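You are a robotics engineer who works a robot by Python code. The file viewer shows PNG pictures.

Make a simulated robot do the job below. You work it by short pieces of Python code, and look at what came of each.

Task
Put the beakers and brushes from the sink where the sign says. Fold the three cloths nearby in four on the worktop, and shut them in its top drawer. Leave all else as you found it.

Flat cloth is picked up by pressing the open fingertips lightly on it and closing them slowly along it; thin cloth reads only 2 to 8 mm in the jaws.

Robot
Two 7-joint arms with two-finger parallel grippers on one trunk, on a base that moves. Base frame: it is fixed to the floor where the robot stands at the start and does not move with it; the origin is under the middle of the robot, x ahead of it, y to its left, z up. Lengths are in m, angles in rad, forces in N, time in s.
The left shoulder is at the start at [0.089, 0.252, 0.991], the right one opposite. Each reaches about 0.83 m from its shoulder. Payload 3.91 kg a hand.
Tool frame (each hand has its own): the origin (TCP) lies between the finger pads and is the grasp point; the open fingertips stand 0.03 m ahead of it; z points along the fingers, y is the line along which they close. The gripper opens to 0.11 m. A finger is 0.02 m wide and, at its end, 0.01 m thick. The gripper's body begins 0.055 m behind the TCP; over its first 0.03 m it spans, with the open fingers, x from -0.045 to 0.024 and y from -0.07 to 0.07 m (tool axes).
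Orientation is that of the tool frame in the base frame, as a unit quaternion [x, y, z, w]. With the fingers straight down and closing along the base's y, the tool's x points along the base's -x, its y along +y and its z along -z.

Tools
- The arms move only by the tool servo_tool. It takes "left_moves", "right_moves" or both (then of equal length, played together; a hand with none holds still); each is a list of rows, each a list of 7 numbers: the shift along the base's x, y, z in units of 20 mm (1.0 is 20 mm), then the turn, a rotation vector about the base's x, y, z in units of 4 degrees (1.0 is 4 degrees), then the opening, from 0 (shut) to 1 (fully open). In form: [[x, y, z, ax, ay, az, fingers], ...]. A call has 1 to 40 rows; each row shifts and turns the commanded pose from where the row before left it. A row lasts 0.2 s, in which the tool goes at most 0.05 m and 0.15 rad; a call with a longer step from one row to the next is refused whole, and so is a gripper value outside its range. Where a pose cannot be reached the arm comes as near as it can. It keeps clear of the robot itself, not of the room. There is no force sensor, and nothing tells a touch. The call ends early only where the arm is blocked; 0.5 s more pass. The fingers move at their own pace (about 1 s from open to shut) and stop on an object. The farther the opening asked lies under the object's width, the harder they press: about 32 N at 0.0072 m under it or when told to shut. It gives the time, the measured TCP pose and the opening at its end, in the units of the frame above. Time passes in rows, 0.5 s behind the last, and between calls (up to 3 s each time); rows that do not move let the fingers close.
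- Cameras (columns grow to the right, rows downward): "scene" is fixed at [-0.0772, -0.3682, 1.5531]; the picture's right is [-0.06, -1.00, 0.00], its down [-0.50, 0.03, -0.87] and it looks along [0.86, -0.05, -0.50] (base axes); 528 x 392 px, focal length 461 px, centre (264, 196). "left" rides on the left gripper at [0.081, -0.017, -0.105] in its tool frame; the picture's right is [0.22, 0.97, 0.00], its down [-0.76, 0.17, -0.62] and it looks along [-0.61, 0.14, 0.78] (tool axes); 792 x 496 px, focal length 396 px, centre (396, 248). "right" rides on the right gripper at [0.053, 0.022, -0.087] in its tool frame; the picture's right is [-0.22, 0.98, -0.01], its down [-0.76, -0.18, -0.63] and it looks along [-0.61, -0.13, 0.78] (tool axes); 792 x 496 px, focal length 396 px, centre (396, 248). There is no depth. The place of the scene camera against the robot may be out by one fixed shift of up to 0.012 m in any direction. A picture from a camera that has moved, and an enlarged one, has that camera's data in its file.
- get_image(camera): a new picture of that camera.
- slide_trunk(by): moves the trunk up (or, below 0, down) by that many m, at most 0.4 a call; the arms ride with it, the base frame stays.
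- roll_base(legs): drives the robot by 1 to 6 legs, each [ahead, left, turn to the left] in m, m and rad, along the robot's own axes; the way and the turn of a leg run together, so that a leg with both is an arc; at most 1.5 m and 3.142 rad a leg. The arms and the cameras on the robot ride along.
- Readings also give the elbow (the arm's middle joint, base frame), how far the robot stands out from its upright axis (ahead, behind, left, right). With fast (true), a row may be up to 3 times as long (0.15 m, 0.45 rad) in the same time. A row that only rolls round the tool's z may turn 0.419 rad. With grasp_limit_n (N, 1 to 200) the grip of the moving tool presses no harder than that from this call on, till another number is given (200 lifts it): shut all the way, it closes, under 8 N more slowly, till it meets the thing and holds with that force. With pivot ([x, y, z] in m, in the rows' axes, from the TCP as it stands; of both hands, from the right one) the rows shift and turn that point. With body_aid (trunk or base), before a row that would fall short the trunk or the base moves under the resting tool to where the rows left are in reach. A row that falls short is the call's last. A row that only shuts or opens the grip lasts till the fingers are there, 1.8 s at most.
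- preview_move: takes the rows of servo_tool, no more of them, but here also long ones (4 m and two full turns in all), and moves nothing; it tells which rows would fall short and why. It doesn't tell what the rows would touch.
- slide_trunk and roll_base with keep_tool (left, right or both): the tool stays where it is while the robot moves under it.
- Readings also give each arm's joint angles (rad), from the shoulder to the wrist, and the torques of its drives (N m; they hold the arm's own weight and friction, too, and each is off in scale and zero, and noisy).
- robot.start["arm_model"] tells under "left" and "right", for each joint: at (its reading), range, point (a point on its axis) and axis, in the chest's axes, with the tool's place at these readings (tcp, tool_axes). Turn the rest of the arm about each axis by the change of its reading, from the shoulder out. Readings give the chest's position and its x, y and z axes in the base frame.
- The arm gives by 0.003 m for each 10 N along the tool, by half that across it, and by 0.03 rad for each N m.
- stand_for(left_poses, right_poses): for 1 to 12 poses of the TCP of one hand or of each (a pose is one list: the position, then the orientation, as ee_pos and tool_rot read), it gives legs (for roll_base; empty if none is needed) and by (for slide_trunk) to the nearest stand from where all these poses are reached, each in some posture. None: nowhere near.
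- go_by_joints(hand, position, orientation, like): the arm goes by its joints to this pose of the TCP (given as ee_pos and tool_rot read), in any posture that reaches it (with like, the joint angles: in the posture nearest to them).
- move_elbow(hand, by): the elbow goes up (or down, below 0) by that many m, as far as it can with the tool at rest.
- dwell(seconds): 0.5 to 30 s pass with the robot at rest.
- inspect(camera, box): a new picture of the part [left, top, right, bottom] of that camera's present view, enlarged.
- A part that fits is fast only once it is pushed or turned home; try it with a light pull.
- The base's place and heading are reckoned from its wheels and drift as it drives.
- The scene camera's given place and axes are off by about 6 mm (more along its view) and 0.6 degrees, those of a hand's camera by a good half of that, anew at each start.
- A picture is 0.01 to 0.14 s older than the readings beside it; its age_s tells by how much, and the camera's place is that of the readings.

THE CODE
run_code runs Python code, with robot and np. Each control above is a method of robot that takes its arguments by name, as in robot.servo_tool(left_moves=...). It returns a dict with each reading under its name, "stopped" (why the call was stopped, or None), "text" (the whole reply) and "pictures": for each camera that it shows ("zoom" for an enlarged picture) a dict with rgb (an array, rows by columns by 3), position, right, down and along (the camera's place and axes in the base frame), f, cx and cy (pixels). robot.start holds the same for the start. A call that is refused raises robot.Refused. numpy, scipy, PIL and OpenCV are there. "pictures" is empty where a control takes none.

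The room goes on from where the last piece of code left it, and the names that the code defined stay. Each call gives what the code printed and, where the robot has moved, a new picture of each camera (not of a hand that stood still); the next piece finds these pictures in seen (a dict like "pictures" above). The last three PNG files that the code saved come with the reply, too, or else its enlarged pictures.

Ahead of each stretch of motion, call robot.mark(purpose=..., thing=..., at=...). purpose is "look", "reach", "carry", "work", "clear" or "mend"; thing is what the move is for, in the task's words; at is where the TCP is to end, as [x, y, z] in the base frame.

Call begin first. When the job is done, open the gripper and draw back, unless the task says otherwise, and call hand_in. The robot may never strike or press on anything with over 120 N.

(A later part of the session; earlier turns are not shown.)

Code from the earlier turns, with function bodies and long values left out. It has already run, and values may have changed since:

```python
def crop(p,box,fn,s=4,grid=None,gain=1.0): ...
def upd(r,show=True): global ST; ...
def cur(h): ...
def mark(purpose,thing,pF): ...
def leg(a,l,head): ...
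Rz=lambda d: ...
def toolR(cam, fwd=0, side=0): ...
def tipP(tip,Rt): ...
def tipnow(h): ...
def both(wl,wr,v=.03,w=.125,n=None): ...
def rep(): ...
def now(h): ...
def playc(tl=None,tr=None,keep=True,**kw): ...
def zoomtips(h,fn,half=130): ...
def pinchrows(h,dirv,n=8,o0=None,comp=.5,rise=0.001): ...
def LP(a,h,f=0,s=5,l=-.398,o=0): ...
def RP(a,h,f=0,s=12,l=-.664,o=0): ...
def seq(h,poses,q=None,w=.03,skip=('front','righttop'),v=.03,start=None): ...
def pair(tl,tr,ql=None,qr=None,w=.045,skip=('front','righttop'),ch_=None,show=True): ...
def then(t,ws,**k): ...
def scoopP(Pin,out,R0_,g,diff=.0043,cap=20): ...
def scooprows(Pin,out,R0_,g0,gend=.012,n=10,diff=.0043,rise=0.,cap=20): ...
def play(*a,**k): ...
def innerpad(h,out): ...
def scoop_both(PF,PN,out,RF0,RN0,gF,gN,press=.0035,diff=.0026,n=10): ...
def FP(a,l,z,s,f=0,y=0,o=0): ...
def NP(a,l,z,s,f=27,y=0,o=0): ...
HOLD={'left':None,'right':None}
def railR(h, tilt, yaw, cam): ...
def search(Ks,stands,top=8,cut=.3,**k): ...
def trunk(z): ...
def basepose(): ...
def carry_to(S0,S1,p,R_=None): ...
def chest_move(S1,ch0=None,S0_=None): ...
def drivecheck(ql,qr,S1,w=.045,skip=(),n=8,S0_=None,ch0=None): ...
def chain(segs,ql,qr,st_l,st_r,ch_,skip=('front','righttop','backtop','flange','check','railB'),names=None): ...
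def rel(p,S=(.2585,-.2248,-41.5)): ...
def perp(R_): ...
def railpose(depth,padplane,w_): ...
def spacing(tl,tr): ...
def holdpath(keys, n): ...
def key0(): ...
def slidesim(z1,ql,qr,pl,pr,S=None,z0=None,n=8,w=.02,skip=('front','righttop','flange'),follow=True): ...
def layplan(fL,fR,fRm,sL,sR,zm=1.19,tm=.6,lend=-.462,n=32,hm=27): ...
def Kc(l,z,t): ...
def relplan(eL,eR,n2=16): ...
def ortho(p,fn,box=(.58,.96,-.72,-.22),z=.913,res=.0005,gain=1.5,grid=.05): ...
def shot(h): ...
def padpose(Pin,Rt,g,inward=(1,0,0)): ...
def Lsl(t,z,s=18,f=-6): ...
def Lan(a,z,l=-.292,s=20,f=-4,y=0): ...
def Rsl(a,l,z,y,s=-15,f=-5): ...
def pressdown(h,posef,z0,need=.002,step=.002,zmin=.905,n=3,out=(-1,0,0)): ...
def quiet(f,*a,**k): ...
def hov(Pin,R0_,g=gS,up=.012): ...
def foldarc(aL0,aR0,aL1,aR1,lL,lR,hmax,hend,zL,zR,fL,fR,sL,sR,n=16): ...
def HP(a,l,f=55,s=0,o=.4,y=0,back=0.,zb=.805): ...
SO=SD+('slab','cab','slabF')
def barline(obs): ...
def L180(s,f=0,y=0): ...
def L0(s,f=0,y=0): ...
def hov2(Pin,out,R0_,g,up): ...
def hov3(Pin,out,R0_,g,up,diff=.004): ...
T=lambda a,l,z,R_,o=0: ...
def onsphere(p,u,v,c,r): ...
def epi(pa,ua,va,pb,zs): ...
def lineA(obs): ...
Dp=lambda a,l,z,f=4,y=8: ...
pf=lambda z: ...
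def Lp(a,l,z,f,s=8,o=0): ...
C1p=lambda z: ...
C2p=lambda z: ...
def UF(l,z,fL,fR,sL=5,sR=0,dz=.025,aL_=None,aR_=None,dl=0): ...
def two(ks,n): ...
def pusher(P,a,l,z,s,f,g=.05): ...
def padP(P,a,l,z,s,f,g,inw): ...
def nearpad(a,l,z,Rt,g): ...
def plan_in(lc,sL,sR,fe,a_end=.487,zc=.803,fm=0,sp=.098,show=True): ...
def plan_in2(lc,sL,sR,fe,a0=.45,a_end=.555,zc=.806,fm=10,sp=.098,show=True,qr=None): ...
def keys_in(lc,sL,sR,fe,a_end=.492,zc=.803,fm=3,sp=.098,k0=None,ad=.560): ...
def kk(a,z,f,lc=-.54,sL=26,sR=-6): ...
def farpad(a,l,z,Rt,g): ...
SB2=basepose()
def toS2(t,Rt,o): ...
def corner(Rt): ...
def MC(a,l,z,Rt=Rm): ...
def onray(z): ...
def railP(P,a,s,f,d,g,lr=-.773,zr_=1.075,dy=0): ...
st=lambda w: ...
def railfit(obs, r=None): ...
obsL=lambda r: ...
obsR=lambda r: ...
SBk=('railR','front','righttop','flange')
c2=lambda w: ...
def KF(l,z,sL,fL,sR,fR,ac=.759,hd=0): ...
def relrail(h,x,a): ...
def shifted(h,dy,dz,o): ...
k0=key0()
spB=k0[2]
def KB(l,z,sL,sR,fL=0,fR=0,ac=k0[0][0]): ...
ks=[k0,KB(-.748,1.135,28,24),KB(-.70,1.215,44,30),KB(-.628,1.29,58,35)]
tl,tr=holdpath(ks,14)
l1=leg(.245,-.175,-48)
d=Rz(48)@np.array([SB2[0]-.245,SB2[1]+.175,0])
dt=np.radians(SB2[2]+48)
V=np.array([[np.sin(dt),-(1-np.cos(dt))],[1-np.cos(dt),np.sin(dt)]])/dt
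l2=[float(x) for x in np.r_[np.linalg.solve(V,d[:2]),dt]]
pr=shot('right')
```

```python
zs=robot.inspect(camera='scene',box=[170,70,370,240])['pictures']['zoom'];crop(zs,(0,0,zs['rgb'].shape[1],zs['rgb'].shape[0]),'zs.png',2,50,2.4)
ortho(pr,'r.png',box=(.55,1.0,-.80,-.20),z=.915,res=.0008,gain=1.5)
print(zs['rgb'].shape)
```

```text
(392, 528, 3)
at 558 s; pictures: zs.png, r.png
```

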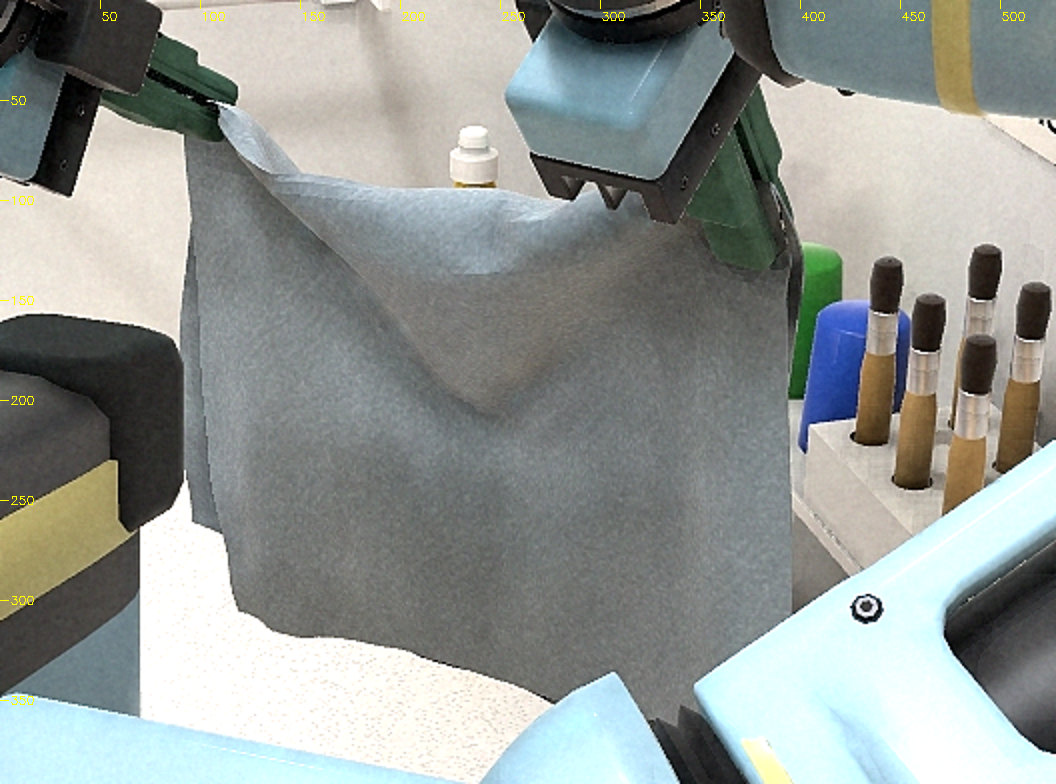

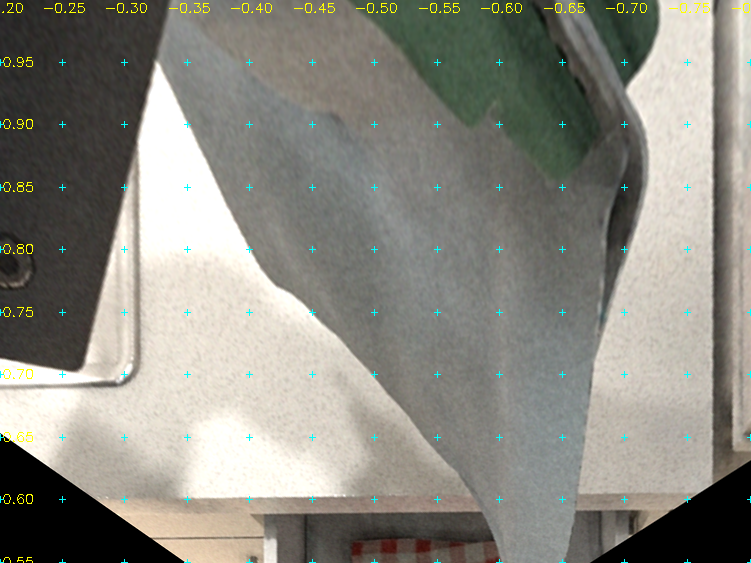

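```python
k0=key0();print(k0[:3])
def KF(l,z,sL,fL,sR,fR,ac=.766,hd=0,sp=.250): return (np.array([ac,l,z]),hd,sp,Rz(hd)@FP(0,0,0,sL,fL)[1],Rz(hd)@NP(0,0,0,sR,fR)[1])
ks=[k0,KF(-.565,1.245,46,14,28,12,.69,17,.247),KF(-.585,1.175,36,28,20,22,.760,1)]
tl,tr=holdpath(ks,13);o=pair(tl,tr,skip=SO)
ks2=[ks[-1],KF(-.577,1.148,35,28,20,23),KF(-.54,1.11,33,27,20,24),KF(-.45,1.025,31,23,22,26),KF(-.383,.962,32,20,26,27),KF(-.348,.930,34,18,30,27)]
tl2,tr2=holdpath(ks2,16);o2=pair(tl2,tr2,o['left']['q'],o['right']['q'],skip=SO)
if min(o['left']['d'],o['right']['d'])>.02 and max(o['left']['err'],o['right']['err'])<.001:
    mark('carry','blue cloth',tl2[-1][0])
    r=playc(tl,tr);rep()
```

```text
(array([ 0.5862393 , -0.52917628,  1.28928416]), np.float64(40.09937584014117), np.float64(0.24179541975850274))
left 13 [1.72, 0.04, -1.18, 0.89, -2.27, 1.2, 1.6] 0.129 ('tap1', 'elbow', 2) b 0.126 mg 0.23 err 0.000 q4 0.89-2.00
right 13 [2.12, 0.57, -1.69, 1.85, 1.4, -1.46, 0.6] 0.059 ('wallR', 'elbow', 0) b 0.099 mg 0.28 err 0.000 q4 1.85-2.12
 apart 0.119 at row 12
left 16 [1.19, 0.77, -1.21, 1.62, -2.22, 0.93, 1.57] 0.082 ('tap1', 'fore', 15) b 0.141 mg 0.45 err 0.000 q4 0.89-1.62
right 16 [1.7, -0.15, -2.0, 1.8, 0.87, -1.59, 1.37] 0.072 ('wallR', 'elbow', 0) b 0.095 mg 0.26 err 0.000 q4 1.80-2.00
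 apart 0.118 at row 0
t 561.3 stopped None
left F [ 0.8701 -0.567   1.1963] z [ 0.48 -0.51 -0.71] y [ 0.01 -0.81  0.59] open 0.0024 q [1.71, 0.04, -1.17, 0.9, -2.29, 1.21, 1.6] elb [ 0.7  -0.18  1.25]
right F [ 0.6231 -0.577   1.2012] z [ 0.38 -0.31 -0.87] y [-0.02  0.94 -0.35] open 0.0026 q [2.1, 0.57, -1.67, 1.84, 1.39, -1.47, 0.59] elb [ 0.29 -0.68  1.35]
base F [ 0.2818 -0.1854] -34.3 chest [ 0.2751 -0.1798  1.2542] tilt 9.7 out [0.73, 0.28, 0.32, 0.48] [-0.503, 0.011]
 miss left [-0.5  0.5 -0.1] 0.23
 miss right [-0.5  0.9  0.1] 0.4
 tip left [ 0.8846 -0.5823  1.1749] tq [23.7, -0.7, 5.0, 2.8, -0.3, -0.8, -0.4]
 tip right [ 0.6345 -0.5864  1.1751] tq [15.4, -0.1, 8.7, -1.0, -0.6, 0.2, -0.0]
at 561 s; pictures: scene, right, left
```

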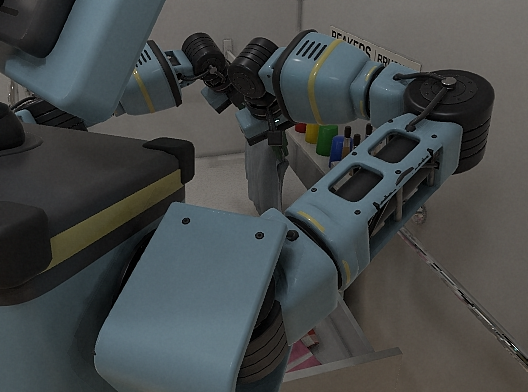

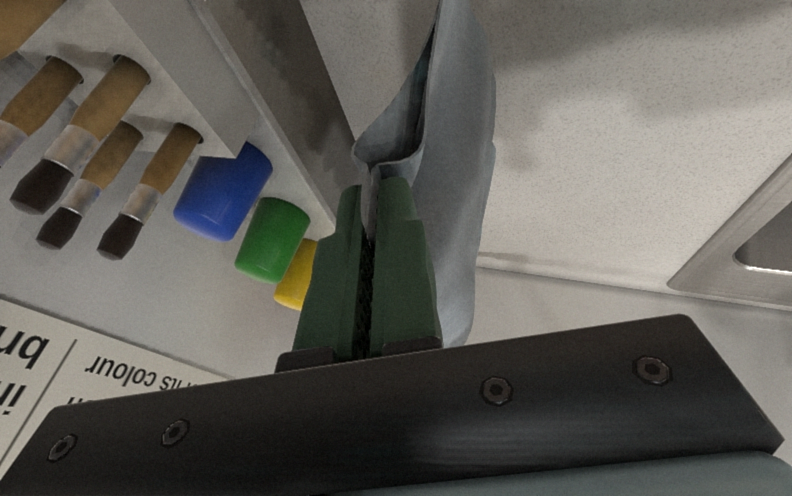

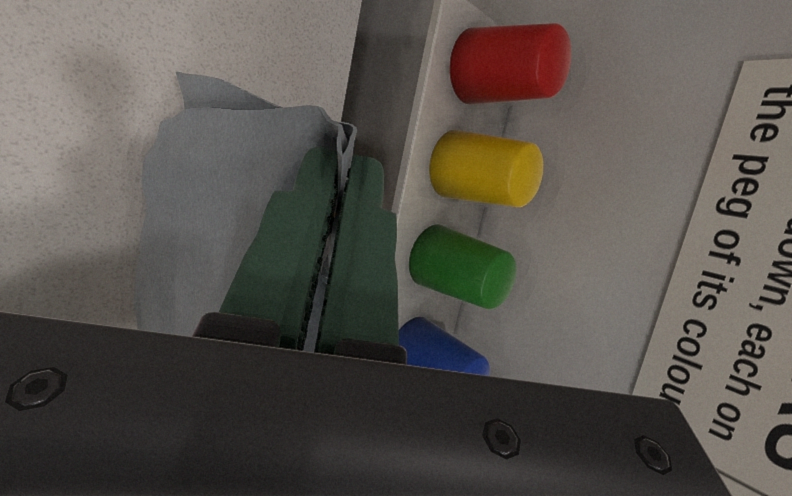

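```python
mark('work','blue cloth',tl2[-1][0])
r=playc(tl2,tr2);rep()
pr=shot('right');ortho(pr,'r.png',box=(.58,.98,-.66,-.28),z=.919,res=.0005,gain=1.7)
pl=shot('left');ortho(pl,'l.png',box=(.58,.98,-.66,-.28),z=.913,res=.0005,gain=1.7)
zs=robot.inspect(camera='scene',box=[150,150,350,300])['pictures']['zoom'];crop(zs,(0,0,zs['rgb'].shape[1],zs['rgb'].shape[0]),'zs.png',2,50,2.0)
```

```text
t 565.1 stopped None
left F [ 0.8814 -0.3322  0.9537] z [ 0.31 -0.53 -0.79] y [ 0.   -0.83  0.56] open 0.0024 q [1.17, 0.77, -1.19, 1.62, -2.22, 0.94, 1.56] elb [0.74 0.07 1.12]
right F [ 0.627  -0.3348  0.9539] z [ 0.45 -0.44 -0.77] y [ 0.    0.87 -0.5 ] open 0.0026 q [1.69, -0.14, -1.99, 1.8, 0.86, -1.6, 1.36] elb [ 0.46 -0.52  1.22]
base F [ 0.2818 -0.1855] -34.3 chest [ 0.2753 -0.1804  1.2539] tilt 9.9 out [0.6, 0.28, 0.54, 0.31] [-0.503, 0.011]
 miss left [-0.3 -0.1  0. ] 0.08
 miss right [-0.4 -0.1  0.8] 0.19
 tip left [ 0.8907 -0.3481  0.93  ] tq [17.9, 3.4, 7.3, 3.1, -0.1, -0.7, -0.3]
 tip right [ 0.6406 -0.3481  0.9307] tq [14.0, -0.5, 8.0, 1.7, -0.6, -0.3, -0.1]
at 565 s; pictures: scene, right, left, r.png, l.png, zs.png
```

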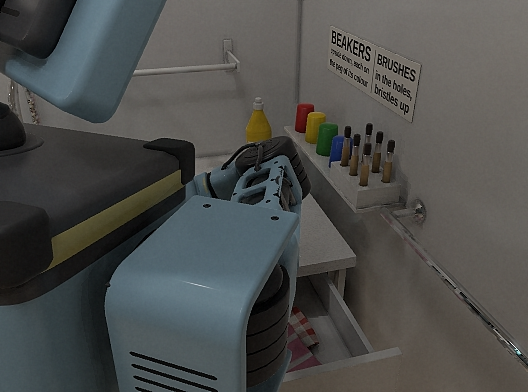

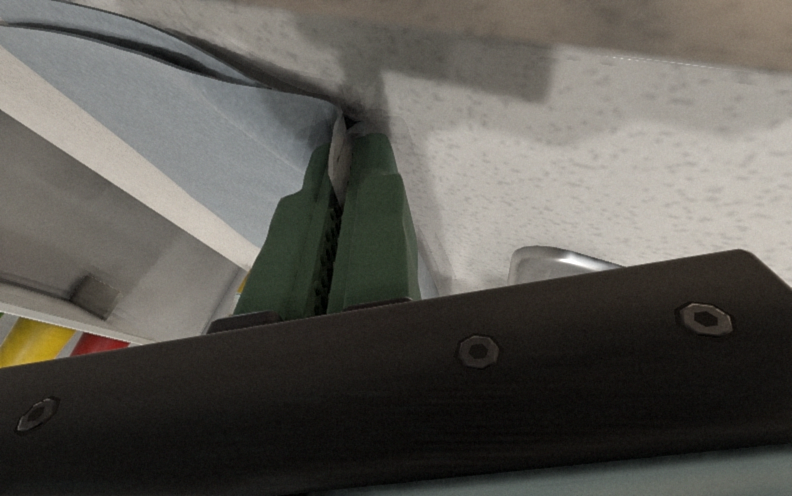

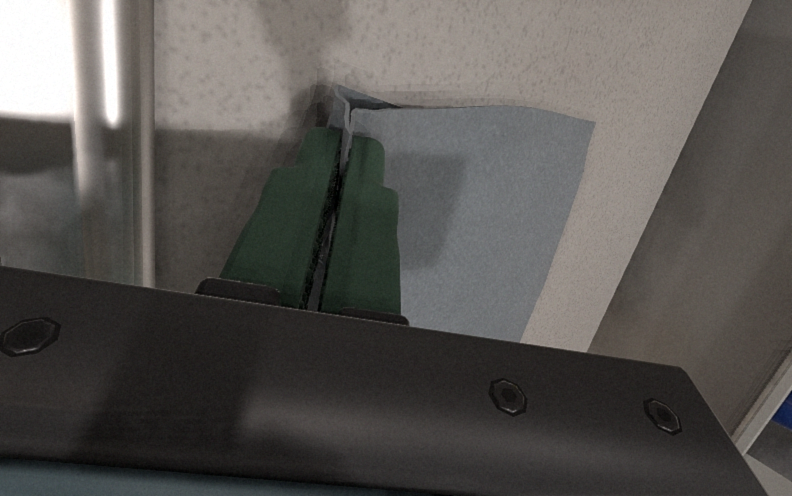

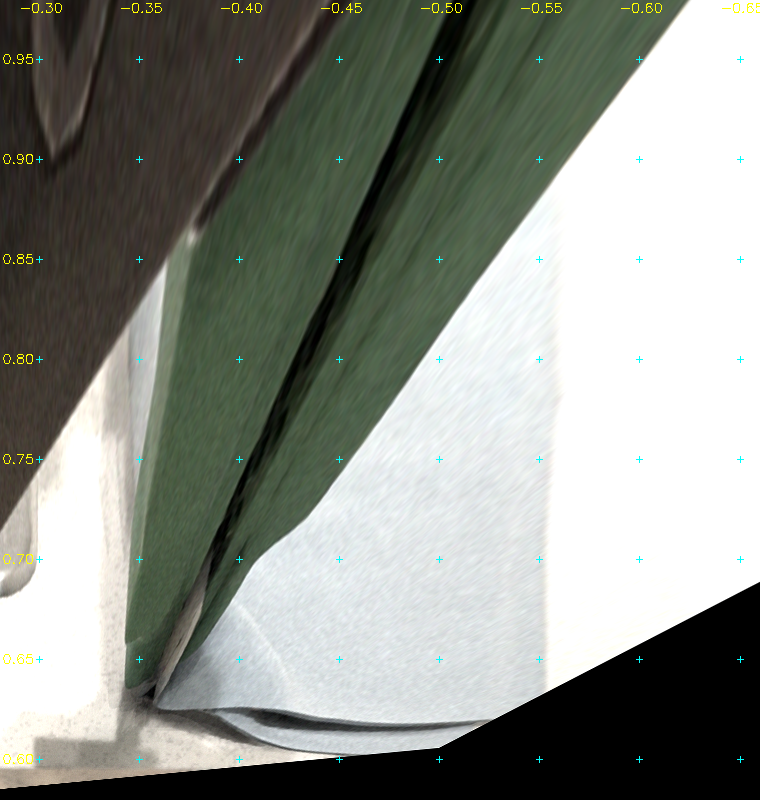

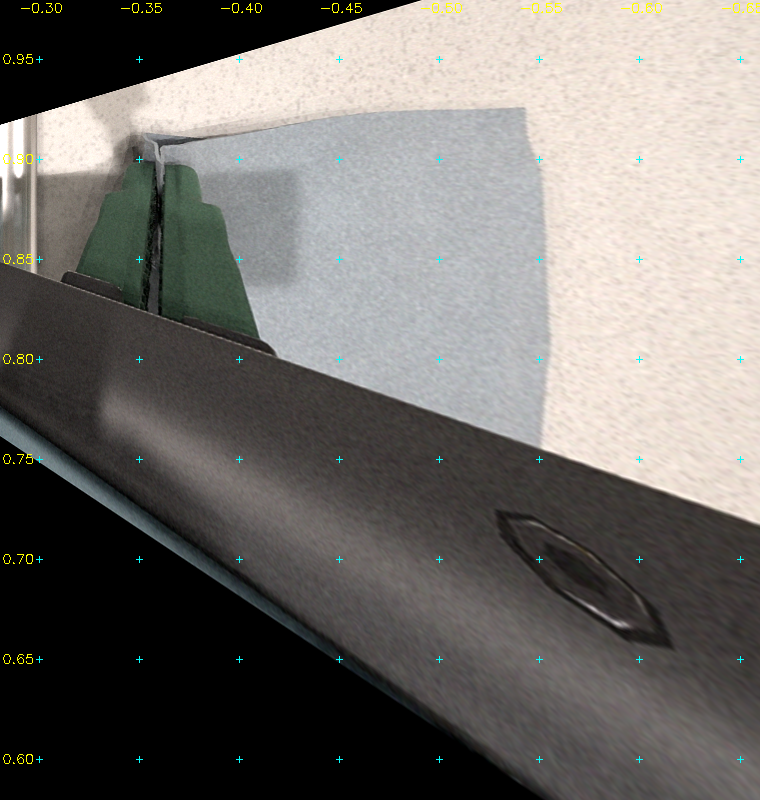

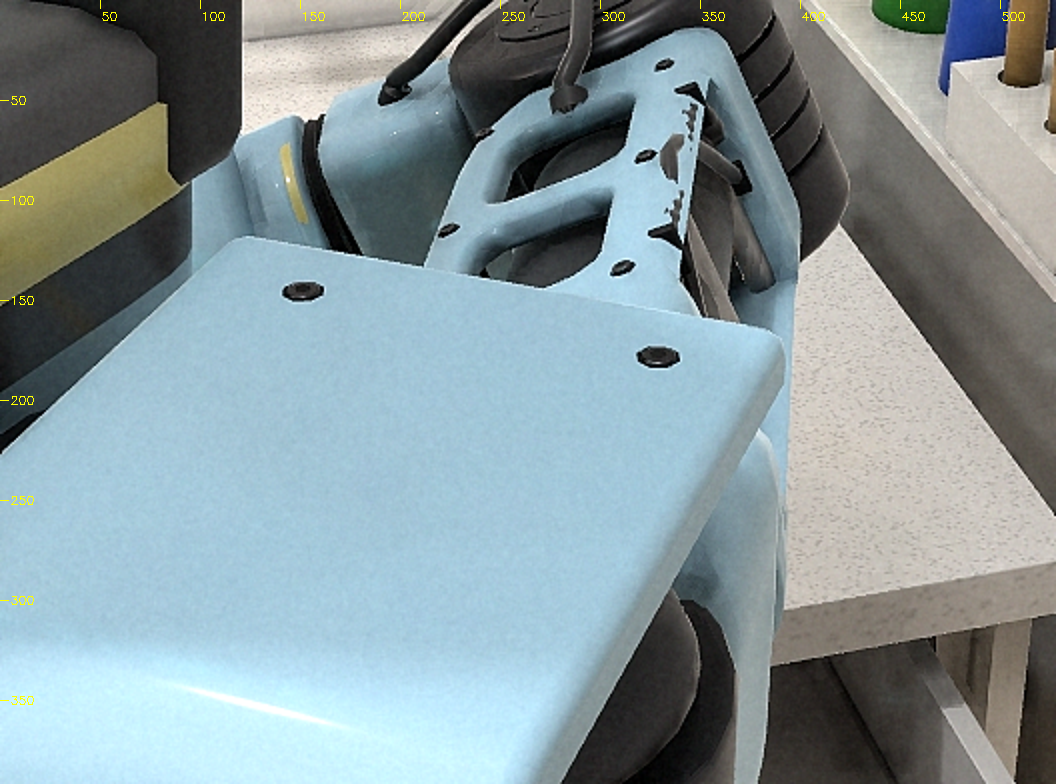

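```python
tl,tr=holdpath([key0(),KF(-.330,.928,33,19,28,26,ac=.786)],3)
aLt,aRt=.911,.661
tl+=then(tl,[padP(FP,aLt,-.329,.928,26,19,.012,(0,1,0)),padP(FP,aLt,-.324,.929,14,19,.028,(0,1,0))],n=4)
tr+=then(tr,[padP(NP,aRt,-.329,.931,22,26,.012,(0,1,0)),padP(NP,aRt,-.324,.934,10,26,.028,(0,1,0))],n=4)
tl+=then(tl,[padP(FP,aLt-.002,-.298,.931,6,19,.03,(0,1,0)),padP(FP,aLt-.01,-.285,.945,5,19,.032,(0,1,0)),FP(.86,-.32,1.01,14,12,0,.36)],n=8)
tr+=then(tr,[padP(NP,aRt,-.298,.937,4,26,.03,(0,1,0)),padP(NP,aRt,-.288,.951,2,26,.032,(0,1,0)),NP(.645,-.37,1.02,0,18,0,.38)],n=8)
o=pair(tl,tr,skip=SO)
if min(o['left']['d'],o['right']['d'])>.015 and o['dd']>.02:
    mark('clear','blue cloth',tl[-1][0])
    r=playc(tl,tr);rep()
    pr=shot('right');ortho(pr,'r.png',box=(.58,.98,-.62,-.26),z=.919,res=.0005,gain=1.5)
    pl=shot('left');ortho(pl,'l.png',box=(.58,.98,-.62,-.26),z=.913,res=.0005,gain=1.6)
```

```text
left 15 [1.42, 0.71, -1.21, 1.66, -1.99, 1.48, 1.5] 0.068 ('tap1', 'fore', 2) b 0.207 mg 0.51 err 0.000 q4 1.43-1.66
right 15 [1.75, 0.22, -1.64, 1.87, 1.28, -1.35, 1.09] 0.085 ('dL', 'hand', 0) b 0.099 mg 0.21 err 0.000 q4 1.69-1.87
 apart 0.126 at row 10
t 568.8 stopped None
left F [ 0.8532 -0.3132  1.0383] z [ 0.21 -0.24 -0.95] y [ 0.   -0.97  0.24] open 0.039 q [1.42, 0.71, -1.21, 1.66, -1.99, 1.48, 1.5] elb [0.76 0.03 1.18]
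right F [ 0.6351 -0.37    1.0491] z [ 0.31  0.   -0.95] y [-0.  1.  0.] open 0.0411 q [1.74, 0.22, -1.64, 1.87, 1.27, -1.35, 1.09] elb [ 0.4  -0.62  1.25]
base F [ 0.2818 -0.1854] -34.3 chest [ 0.2749 -0.1798  1.2544] tilt 9.7 out [0.58, 0.28, 0.52, 0.36] [-0.503, 0.011]
 miss left [-0.6 -0.3 -0.2] 0.08
 miss right [-0.7  0.   0.6] 0.17
 tip left [ 0.8594 -0.3202  1.0098] tq [17.8, 1.5, 7.8, 2.1, -0.1, -0.5, -0.4]
 tip right [ 0.6444 -0.3699  1.0206] tq [15.8, -0.4, 8.7, 0.8, -0.4, 0.2, 0.0]
at 569 s; pictures: scene, right, left, r.png, l.png
```

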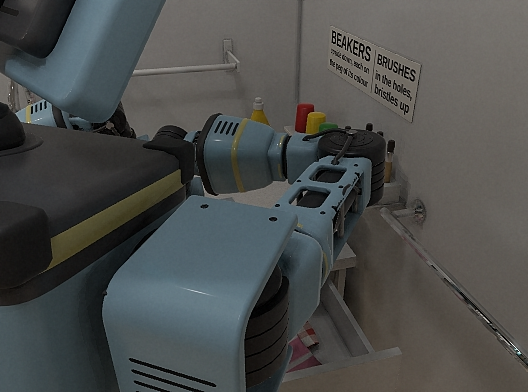

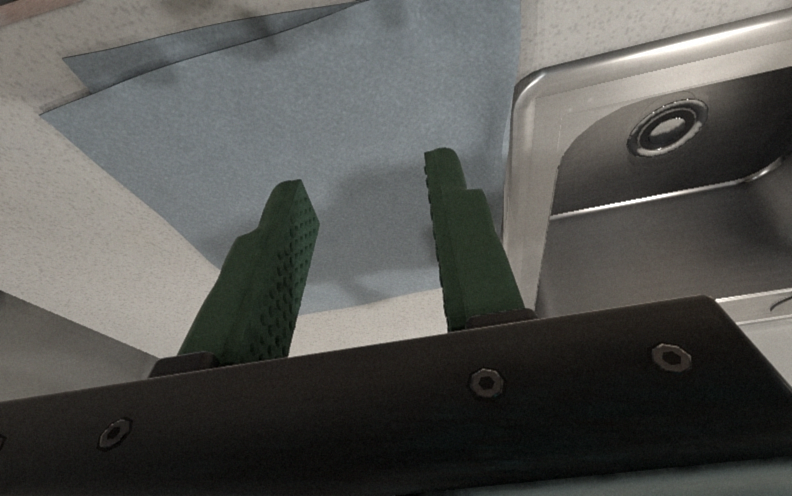

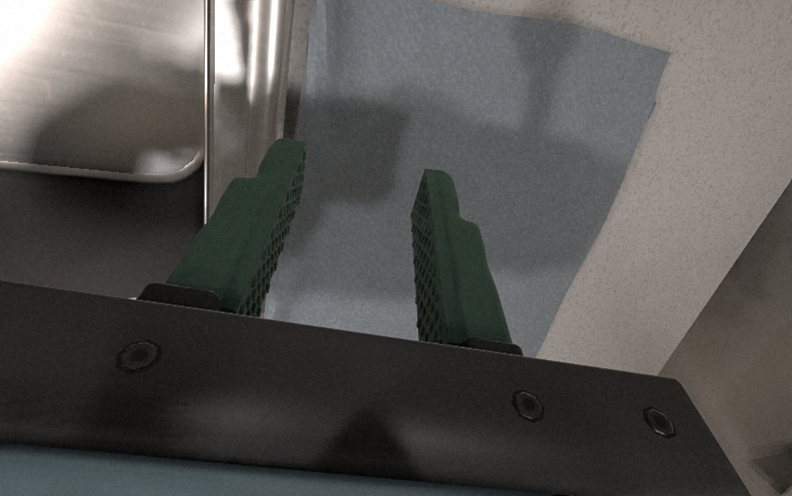

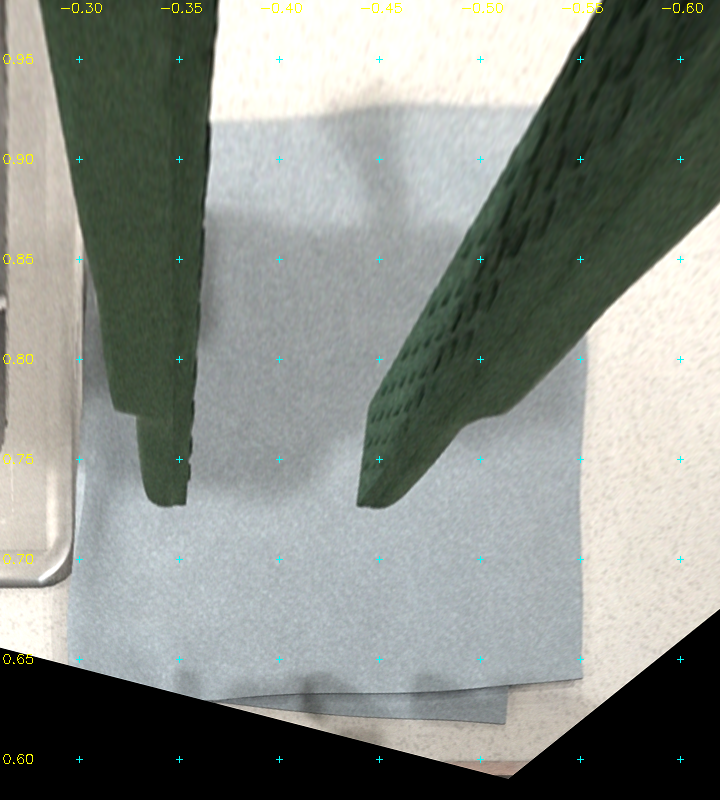

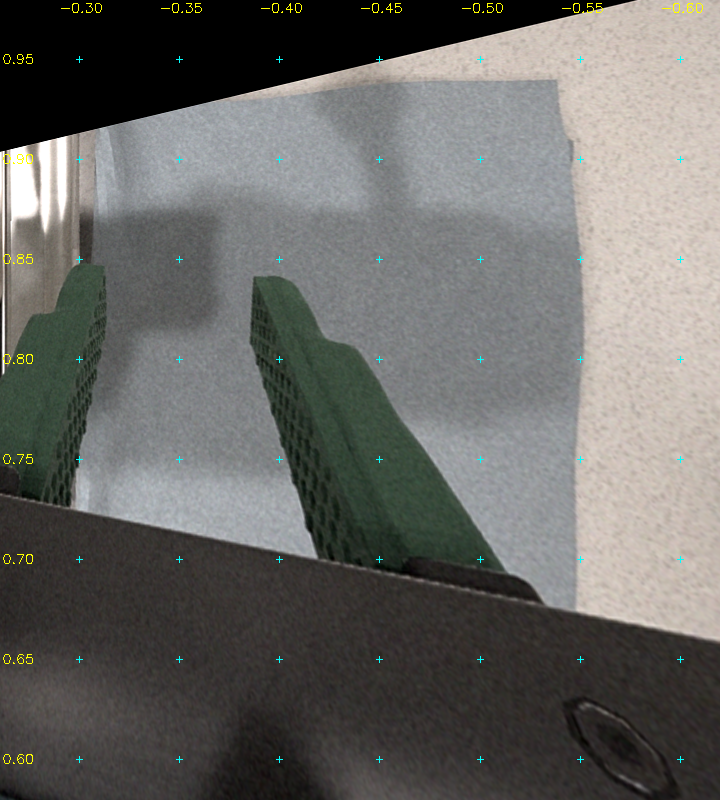

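```python
Rp=toolR(-90,-6,-8);Rsl=toolR(-90,4,18)
print(corner(Rp),corner(Rsl))
tl,tr=both([T(.79,-.315,1.02,toolR(-40,8,17),.25),T(.685,-.335,.985,toolR(-85,4,18),.05),MC(.645,-.345,.930,Rsl)],[T(.625,-.45,1.01,toolR(-135,8,-6),.22),T(.612,-.49,.975,toolR(-95,-4,-8),.04),MC(.623,-.505,.934,Rp)])
o=pair(tl,tr,skip=SO)
if min(o['left']['d'],o['right']['d'])>.015 and o['dd']>.02:
    mark('reach','blue cloth layers',tl[-1][0])
    r=playc(tl,tr);rep()
    pr=shot('right');ortho(pr,'r.png',box=(.57,.73,-.58,-.34),z=.917,res=.0003,gain=1.6,grid=.025)
    pl=shot('left');ortho(pl,'l.png',box=(.57,.73,-.46,-.24),z=.912,res=.0003,gain=1.6,grid=.025)
```

```text
[ 0.010297   -0.00990268 -0.00248166] [-0.01025886  0.00951057 -0.00381509]
left 16 [1.34, 0.61, -1.47, 2.05, -2.12, 1.35, 0.46] 0.085 ('tap1', 'fore', 0) b 0.159 mg 0.43 err 0.000 q4 1.68-2.08
right 16 [1.63, 0.37, -1.7, 1.49, 1.65, -1.41, -1.06] 0.082 ('railR', 'elbow', 15) b 0.159 mg 0.57 err 0.000 q4 1.49-1.87
 apart 0.064 at row 15
t 572.5 stopped None
left F [ 0.6523 -0.3449  0.9625] z [ 0.07 -0.31 -0.95] y [-1.    0.   -0.07] open 0.0 q [1.35, 0.61, -1.48, 2.06, -2.12, 1.35, 0.46] elb [0.75 0.   1.14]
right F [ 0.6154 -0.4996  0.9658] z [-0.1   0.14 -0.98] y [-0.99  0.    0.11] open 0.0 q [1.64, 0.37, -1.71, 1.49, 1.66, -1.41, -1.05] elb [ 0.36 -0.66  1.21]
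base F [ 0.2818 -0.1854] -34.3 chest [ 0.2752 -0.1801  1.2538] tilt 9.9 out [0.54, 0.28, 0.48, 0.42] [-0.503, 0.011]
 miss left [-0.9  0.3  0.2] 0.28
 miss right [-0.4 -0.4 -0.2] 0.17
 tip left [ 0.6544 -0.3542  0.9341] tq [15.9, 0.2, 7.3, 3.2, -0.2, -0.5, -0.3]
 tip right [ 0.6123 -0.4954  0.9363] tq [18.5, 0.0, 8.9, 1.4, 0.1, -0.0, 0.0]
at 572 s; pictures: scene, right, left, r.png, l.png
```

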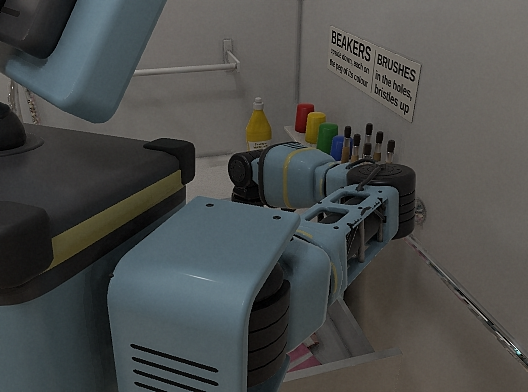

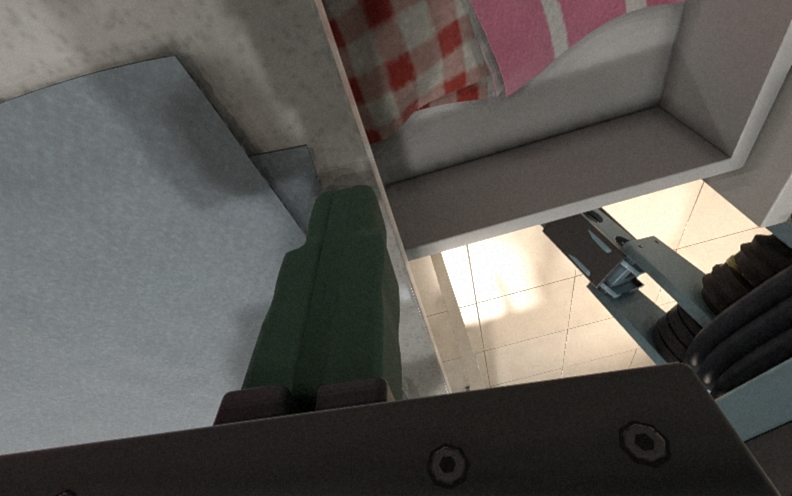

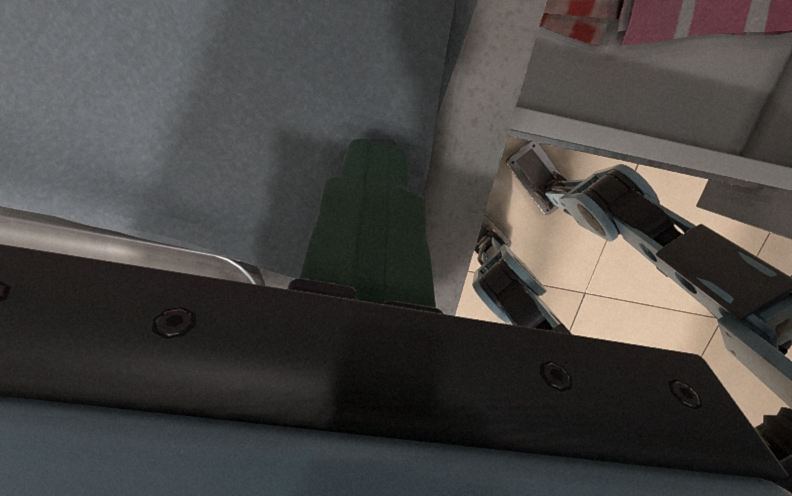

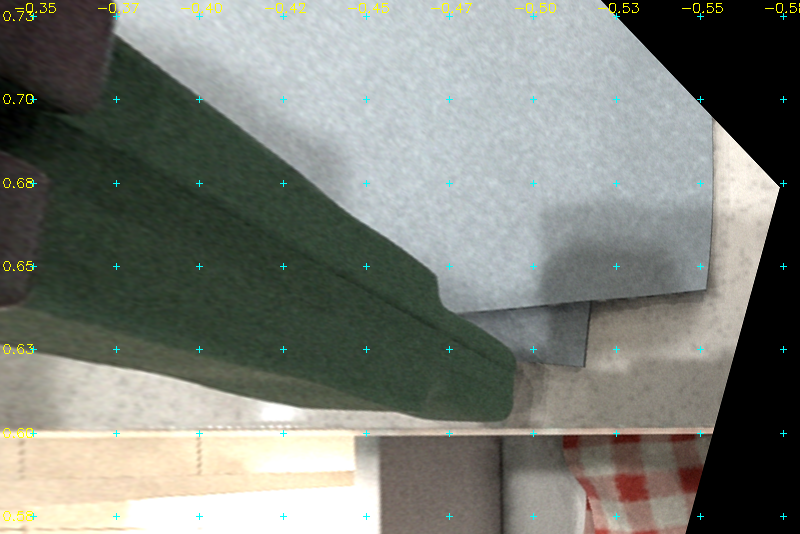

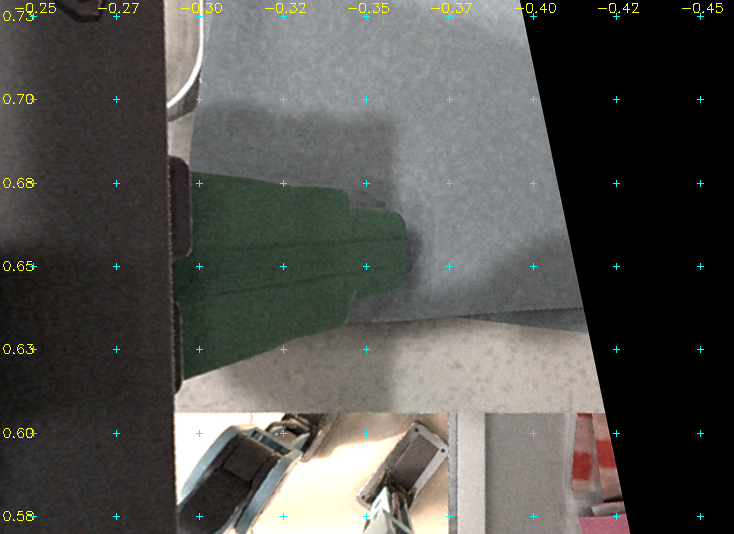

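```python
tl,tr=both([MC(.646,-.347,.9125,Rsl)],[MC(.629,-.510,.9145,Rp)],n=4)
mark('work','blue cloth layers',tl[-1][0])
r=playc(tl,tr,show=False);print([round(cur(h)[0][2]-HOLD[h][0][2],4) for h in('left','right')])
zp,m=quiet(pressdown,'right',lambda z:MC(.629,-.510,z,Rp),.9130,need=.0027,step=.001,zmin=.909,n=1);print(zp,m)
zsl,m=quiet(pressdown,'left',lambda z:MC(.646,-.347,z,Rsl),.9105,need=.0013,step=.001,zmin=.906,n=1);print(zsl,m);rep()
zr=zoomtips('right','zr.png',130);zl=zoomtips('left','zl.png',130)
```

```text
[np.float64(0.0), np.float64(0.0018)]
0.913 0.0031730458747524226
0.9075 0.001522720867967009
 tip left [ 0.6552 -0.3556  0.9129] tq [13.4, 1.6, 5.8, 2.6, -0.0, -0.2, -0.4]
 tip right [ 0.6189 -0.4997  0.9188] tq [15.5, -0.1, 6.3, 0.6, -0.4, 0.2, -0.1]
at 576 s; pictures: scene, right, left, zr.png, zl.png
```

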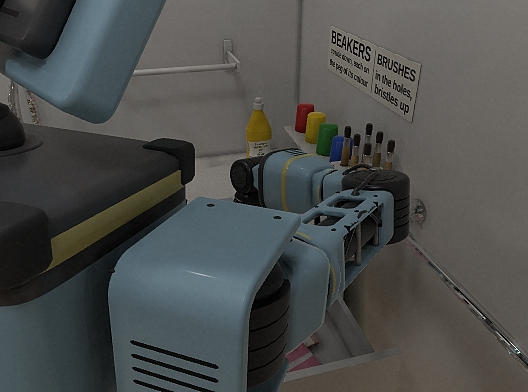

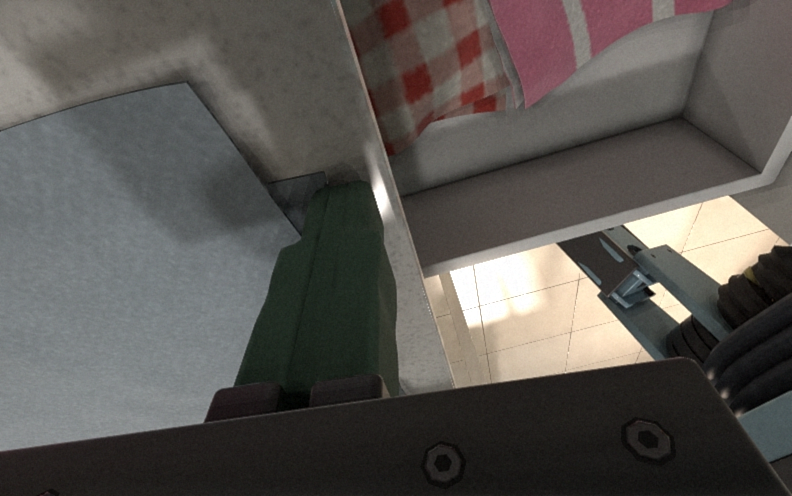

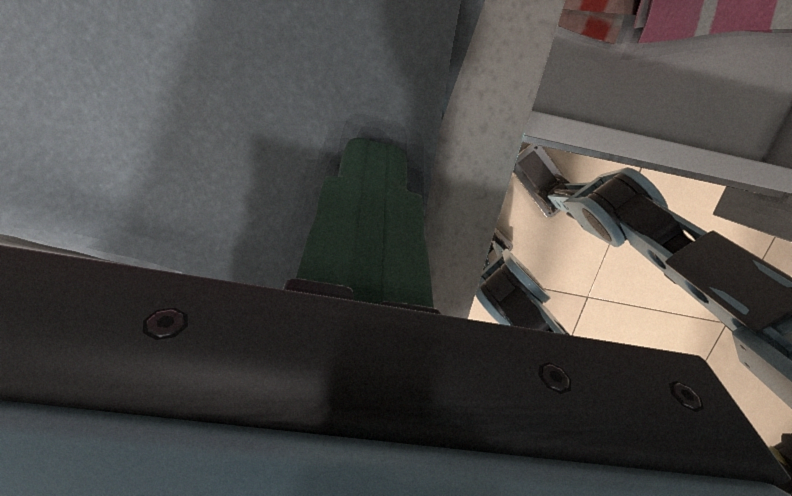

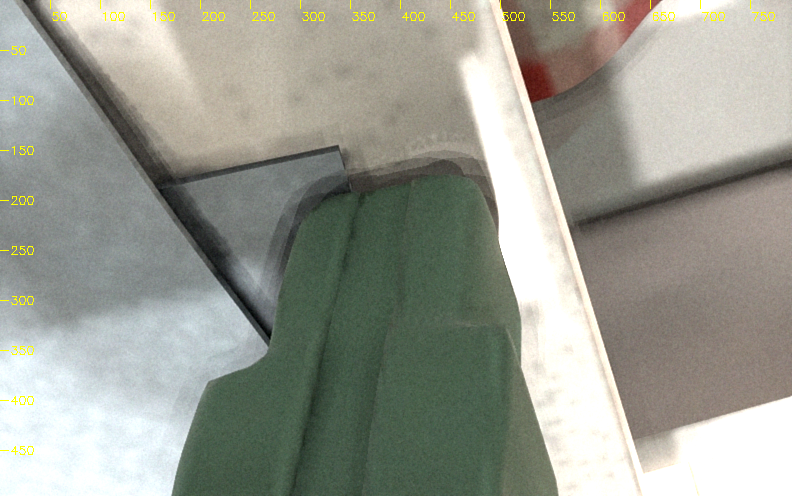

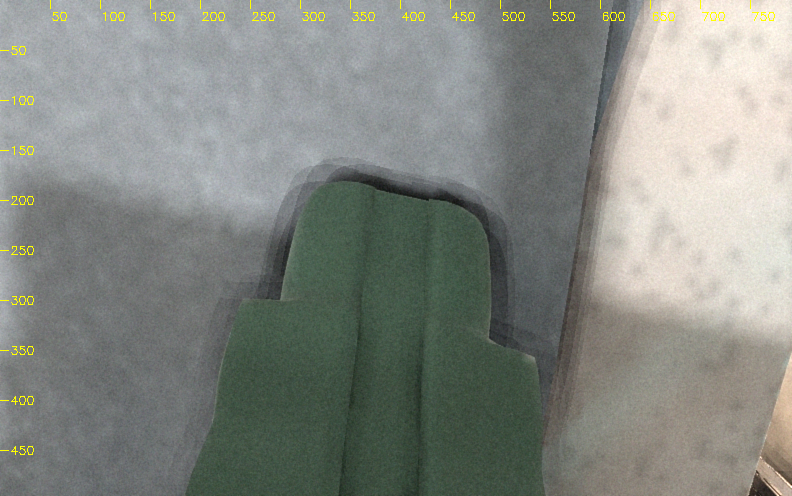

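```python
tl=[ (tipP(t,R_),R_,0) for t,R_,_ in [MC(.646+.004*u,-.347+.030*u,.9078,Rsl) for u in np.linspace(0,1,7)[1:]]]
r=playc(tl,None);rep()
pr=shot('right');ortho(pr,'r.png',box=(.57,.90,-.60,-.30),z=.917,res=.0005,gain=1.6,grid=.025)
pl=shot('left');ortho(pl,'l.png',box=(.57,.90,-.46,-.24),z=.912,res=.0005,gain=1.6,grid=.025)
```

```text
t 577.8 stopped None
left F [ 0.6575 -0.3177  0.9412] z [ 0.07 -0.31 -0.95] y [-1.    0.   -0.08] open 0.0 q [1.3, 0.69, -1.5, 2.1, -2.17, 1.3, 0.44] elb [0.75 0.03 1.14]
right F [ 0.6221 -0.5039  0.9483] z [-0.1   0.14 -0.98] y [-0.99  0.    0.1 ] open 0.0 q [1.6, 0.35, -1.71, 1.43, 1.64, -1.39, -1.09] elb [ 0.36 -0.65  1.2 ]
base F [ 0.2818 -0.1855] -34.3 chest [ 0.2748 -0.1799  1.2538] tilt 9.8 out [0.55, 0.28, 0.5, 0.41] [-0.503, 0.011]
 miss left [-0.8 -0.5  1.1] 0.44
 tip left [ 0.6596 -0.3271  0.9128] tq [12.8, 2.2, 5.5, 2.6, 0.1, 0.2, -0.4]
 tip right [ 0.619  -0.4996  0.9188] tq [15.5, 0.0, 6.3, 0.6, -0.4, 0.1, 0.0]
at 578 s; pictures: scene, left, r.png, l.png
```

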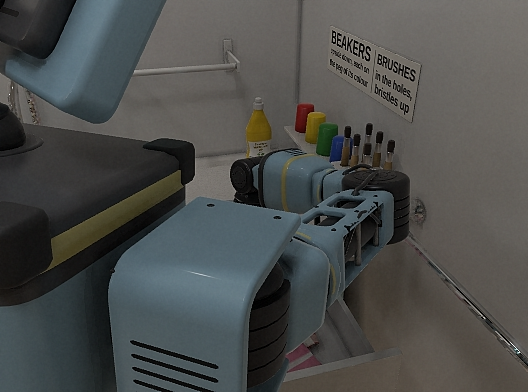

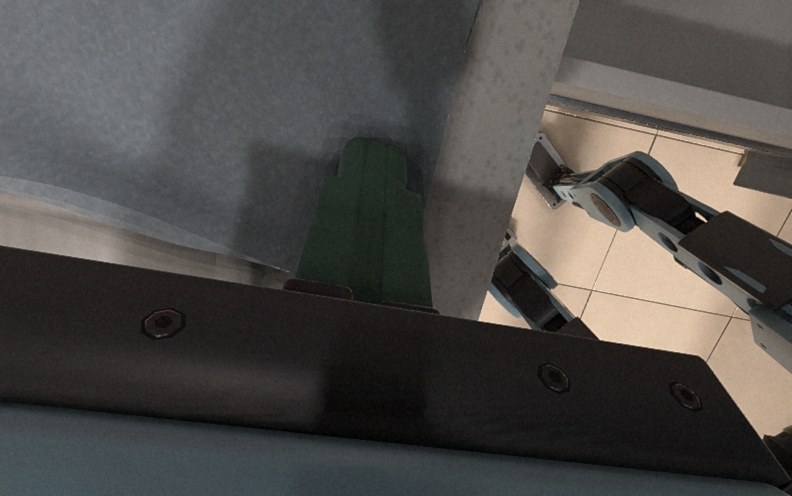

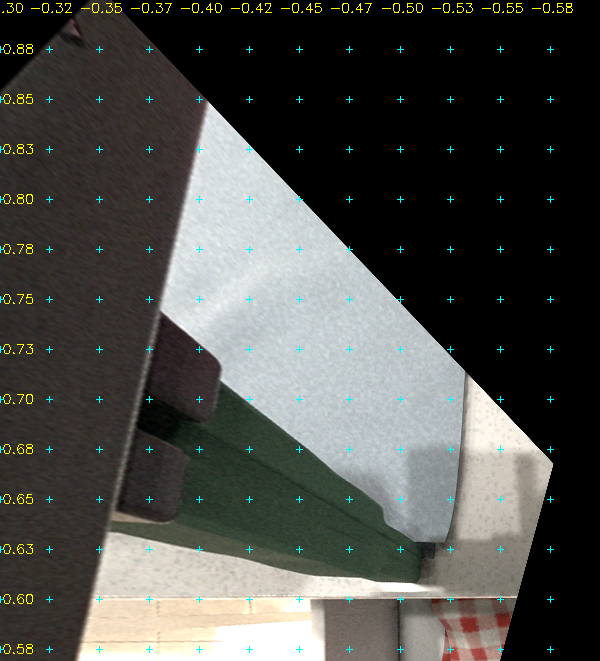

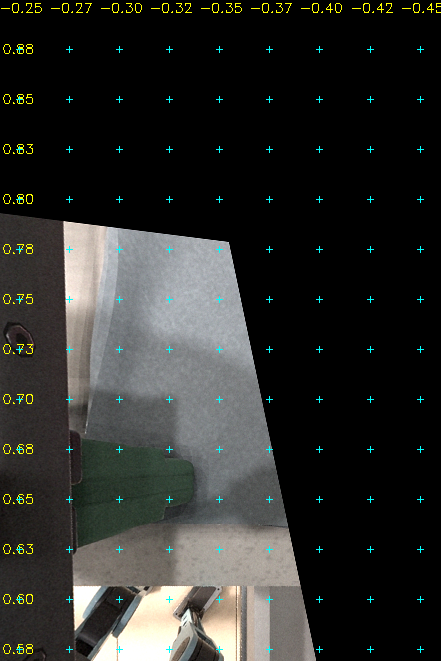

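```python
RL2=toolR(-90,0,17);RR2=toolR(-90,0,-8)
PL=np.array([.670,-.306,.9130]);PR=np.array([.656,-.499,.9200]);gL,gR=.044,.042
tl,tr=both([MC(.648,-.315,.924,Rsl),hov(PL,RL2,gL,.016)],[MC(.631,-.510,.930,Rp),hov(PR,RR2,gR,.016)],n=4)
tl+=then(tl,[hov(PL,RL2,gL,-.0012)],n=3);tr+=then(tr,[hov(PR,RR2,gR,-.0012)],n=3)
o=pair(tl,tr,skip=SO)
mark('reach','blue cloth near edge',tl[-1][0])
r=playc(tl,tr);rep()
zl=zoomtips('left','zl.png',170);zr=zoomtips('right','zr.png',170)
```

```text
left 7 [1.29, 0.73, -1.5, 2.16, -2.16, 1.32, 0.47] 0.084 ('dL', 'hand', 0) b 0.140 mg 0.33 err 0.000 q4 2.11-2.19
right 7 [1.59, 0.4, -1.71, 1.53, 1.53, -1.25, -1.05] 0.069 ('railR', 'elbow', 6) b 0.176 mg 0.60 err 0.000 q4 1.44-1.54
 apart 0.093 at row 0
t 580.0 stopped None
left F [ 0.6459 -0.2966  0.9405] z [ 0.06 -0.29 -0.95] y [-1.    0.   -0.06] open 0.044 q [1.3, 0.73, -1.51, 2.17, -2.16, 1.32, 0.47] elb [0.75 0.05 1.14]
right F [ 0.6334 -0.5029  0.9482] z [ 0.05  0.14 -0.99] y [-1.   -0.   -0.05] open 0.0416 q [1.58, 0.4, -1.69, 1.52, 1.53, -1.27, -1.05] elb [ 0.35 -0.66  1.2 ]
base F [ 0.2818 -0.1855] -34.3 chest [ 0.275  -0.1799  1.2541] tilt 9.8 out [0.54, 0.28, 0.52, 0.43] [-0.503, 0.011]
 miss left [-0.6  0.6  1.2] 0.3
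 miss right [0.1 0.3 0.9] 0.34
 tip left [ 0.6476 -0.3054  0.9119] tq [12.7, 1.4, 5.3, 3.2, -0.0, -0.4, -0.4]
 tip right [ 0.635  -0.4988  0.9185] tq [16.6, 1.2, 7.8, 1.2, -0.4, -0.1, -0.2]
at 580 s; pictures: scene, right, left, zl.png, zr.png
```

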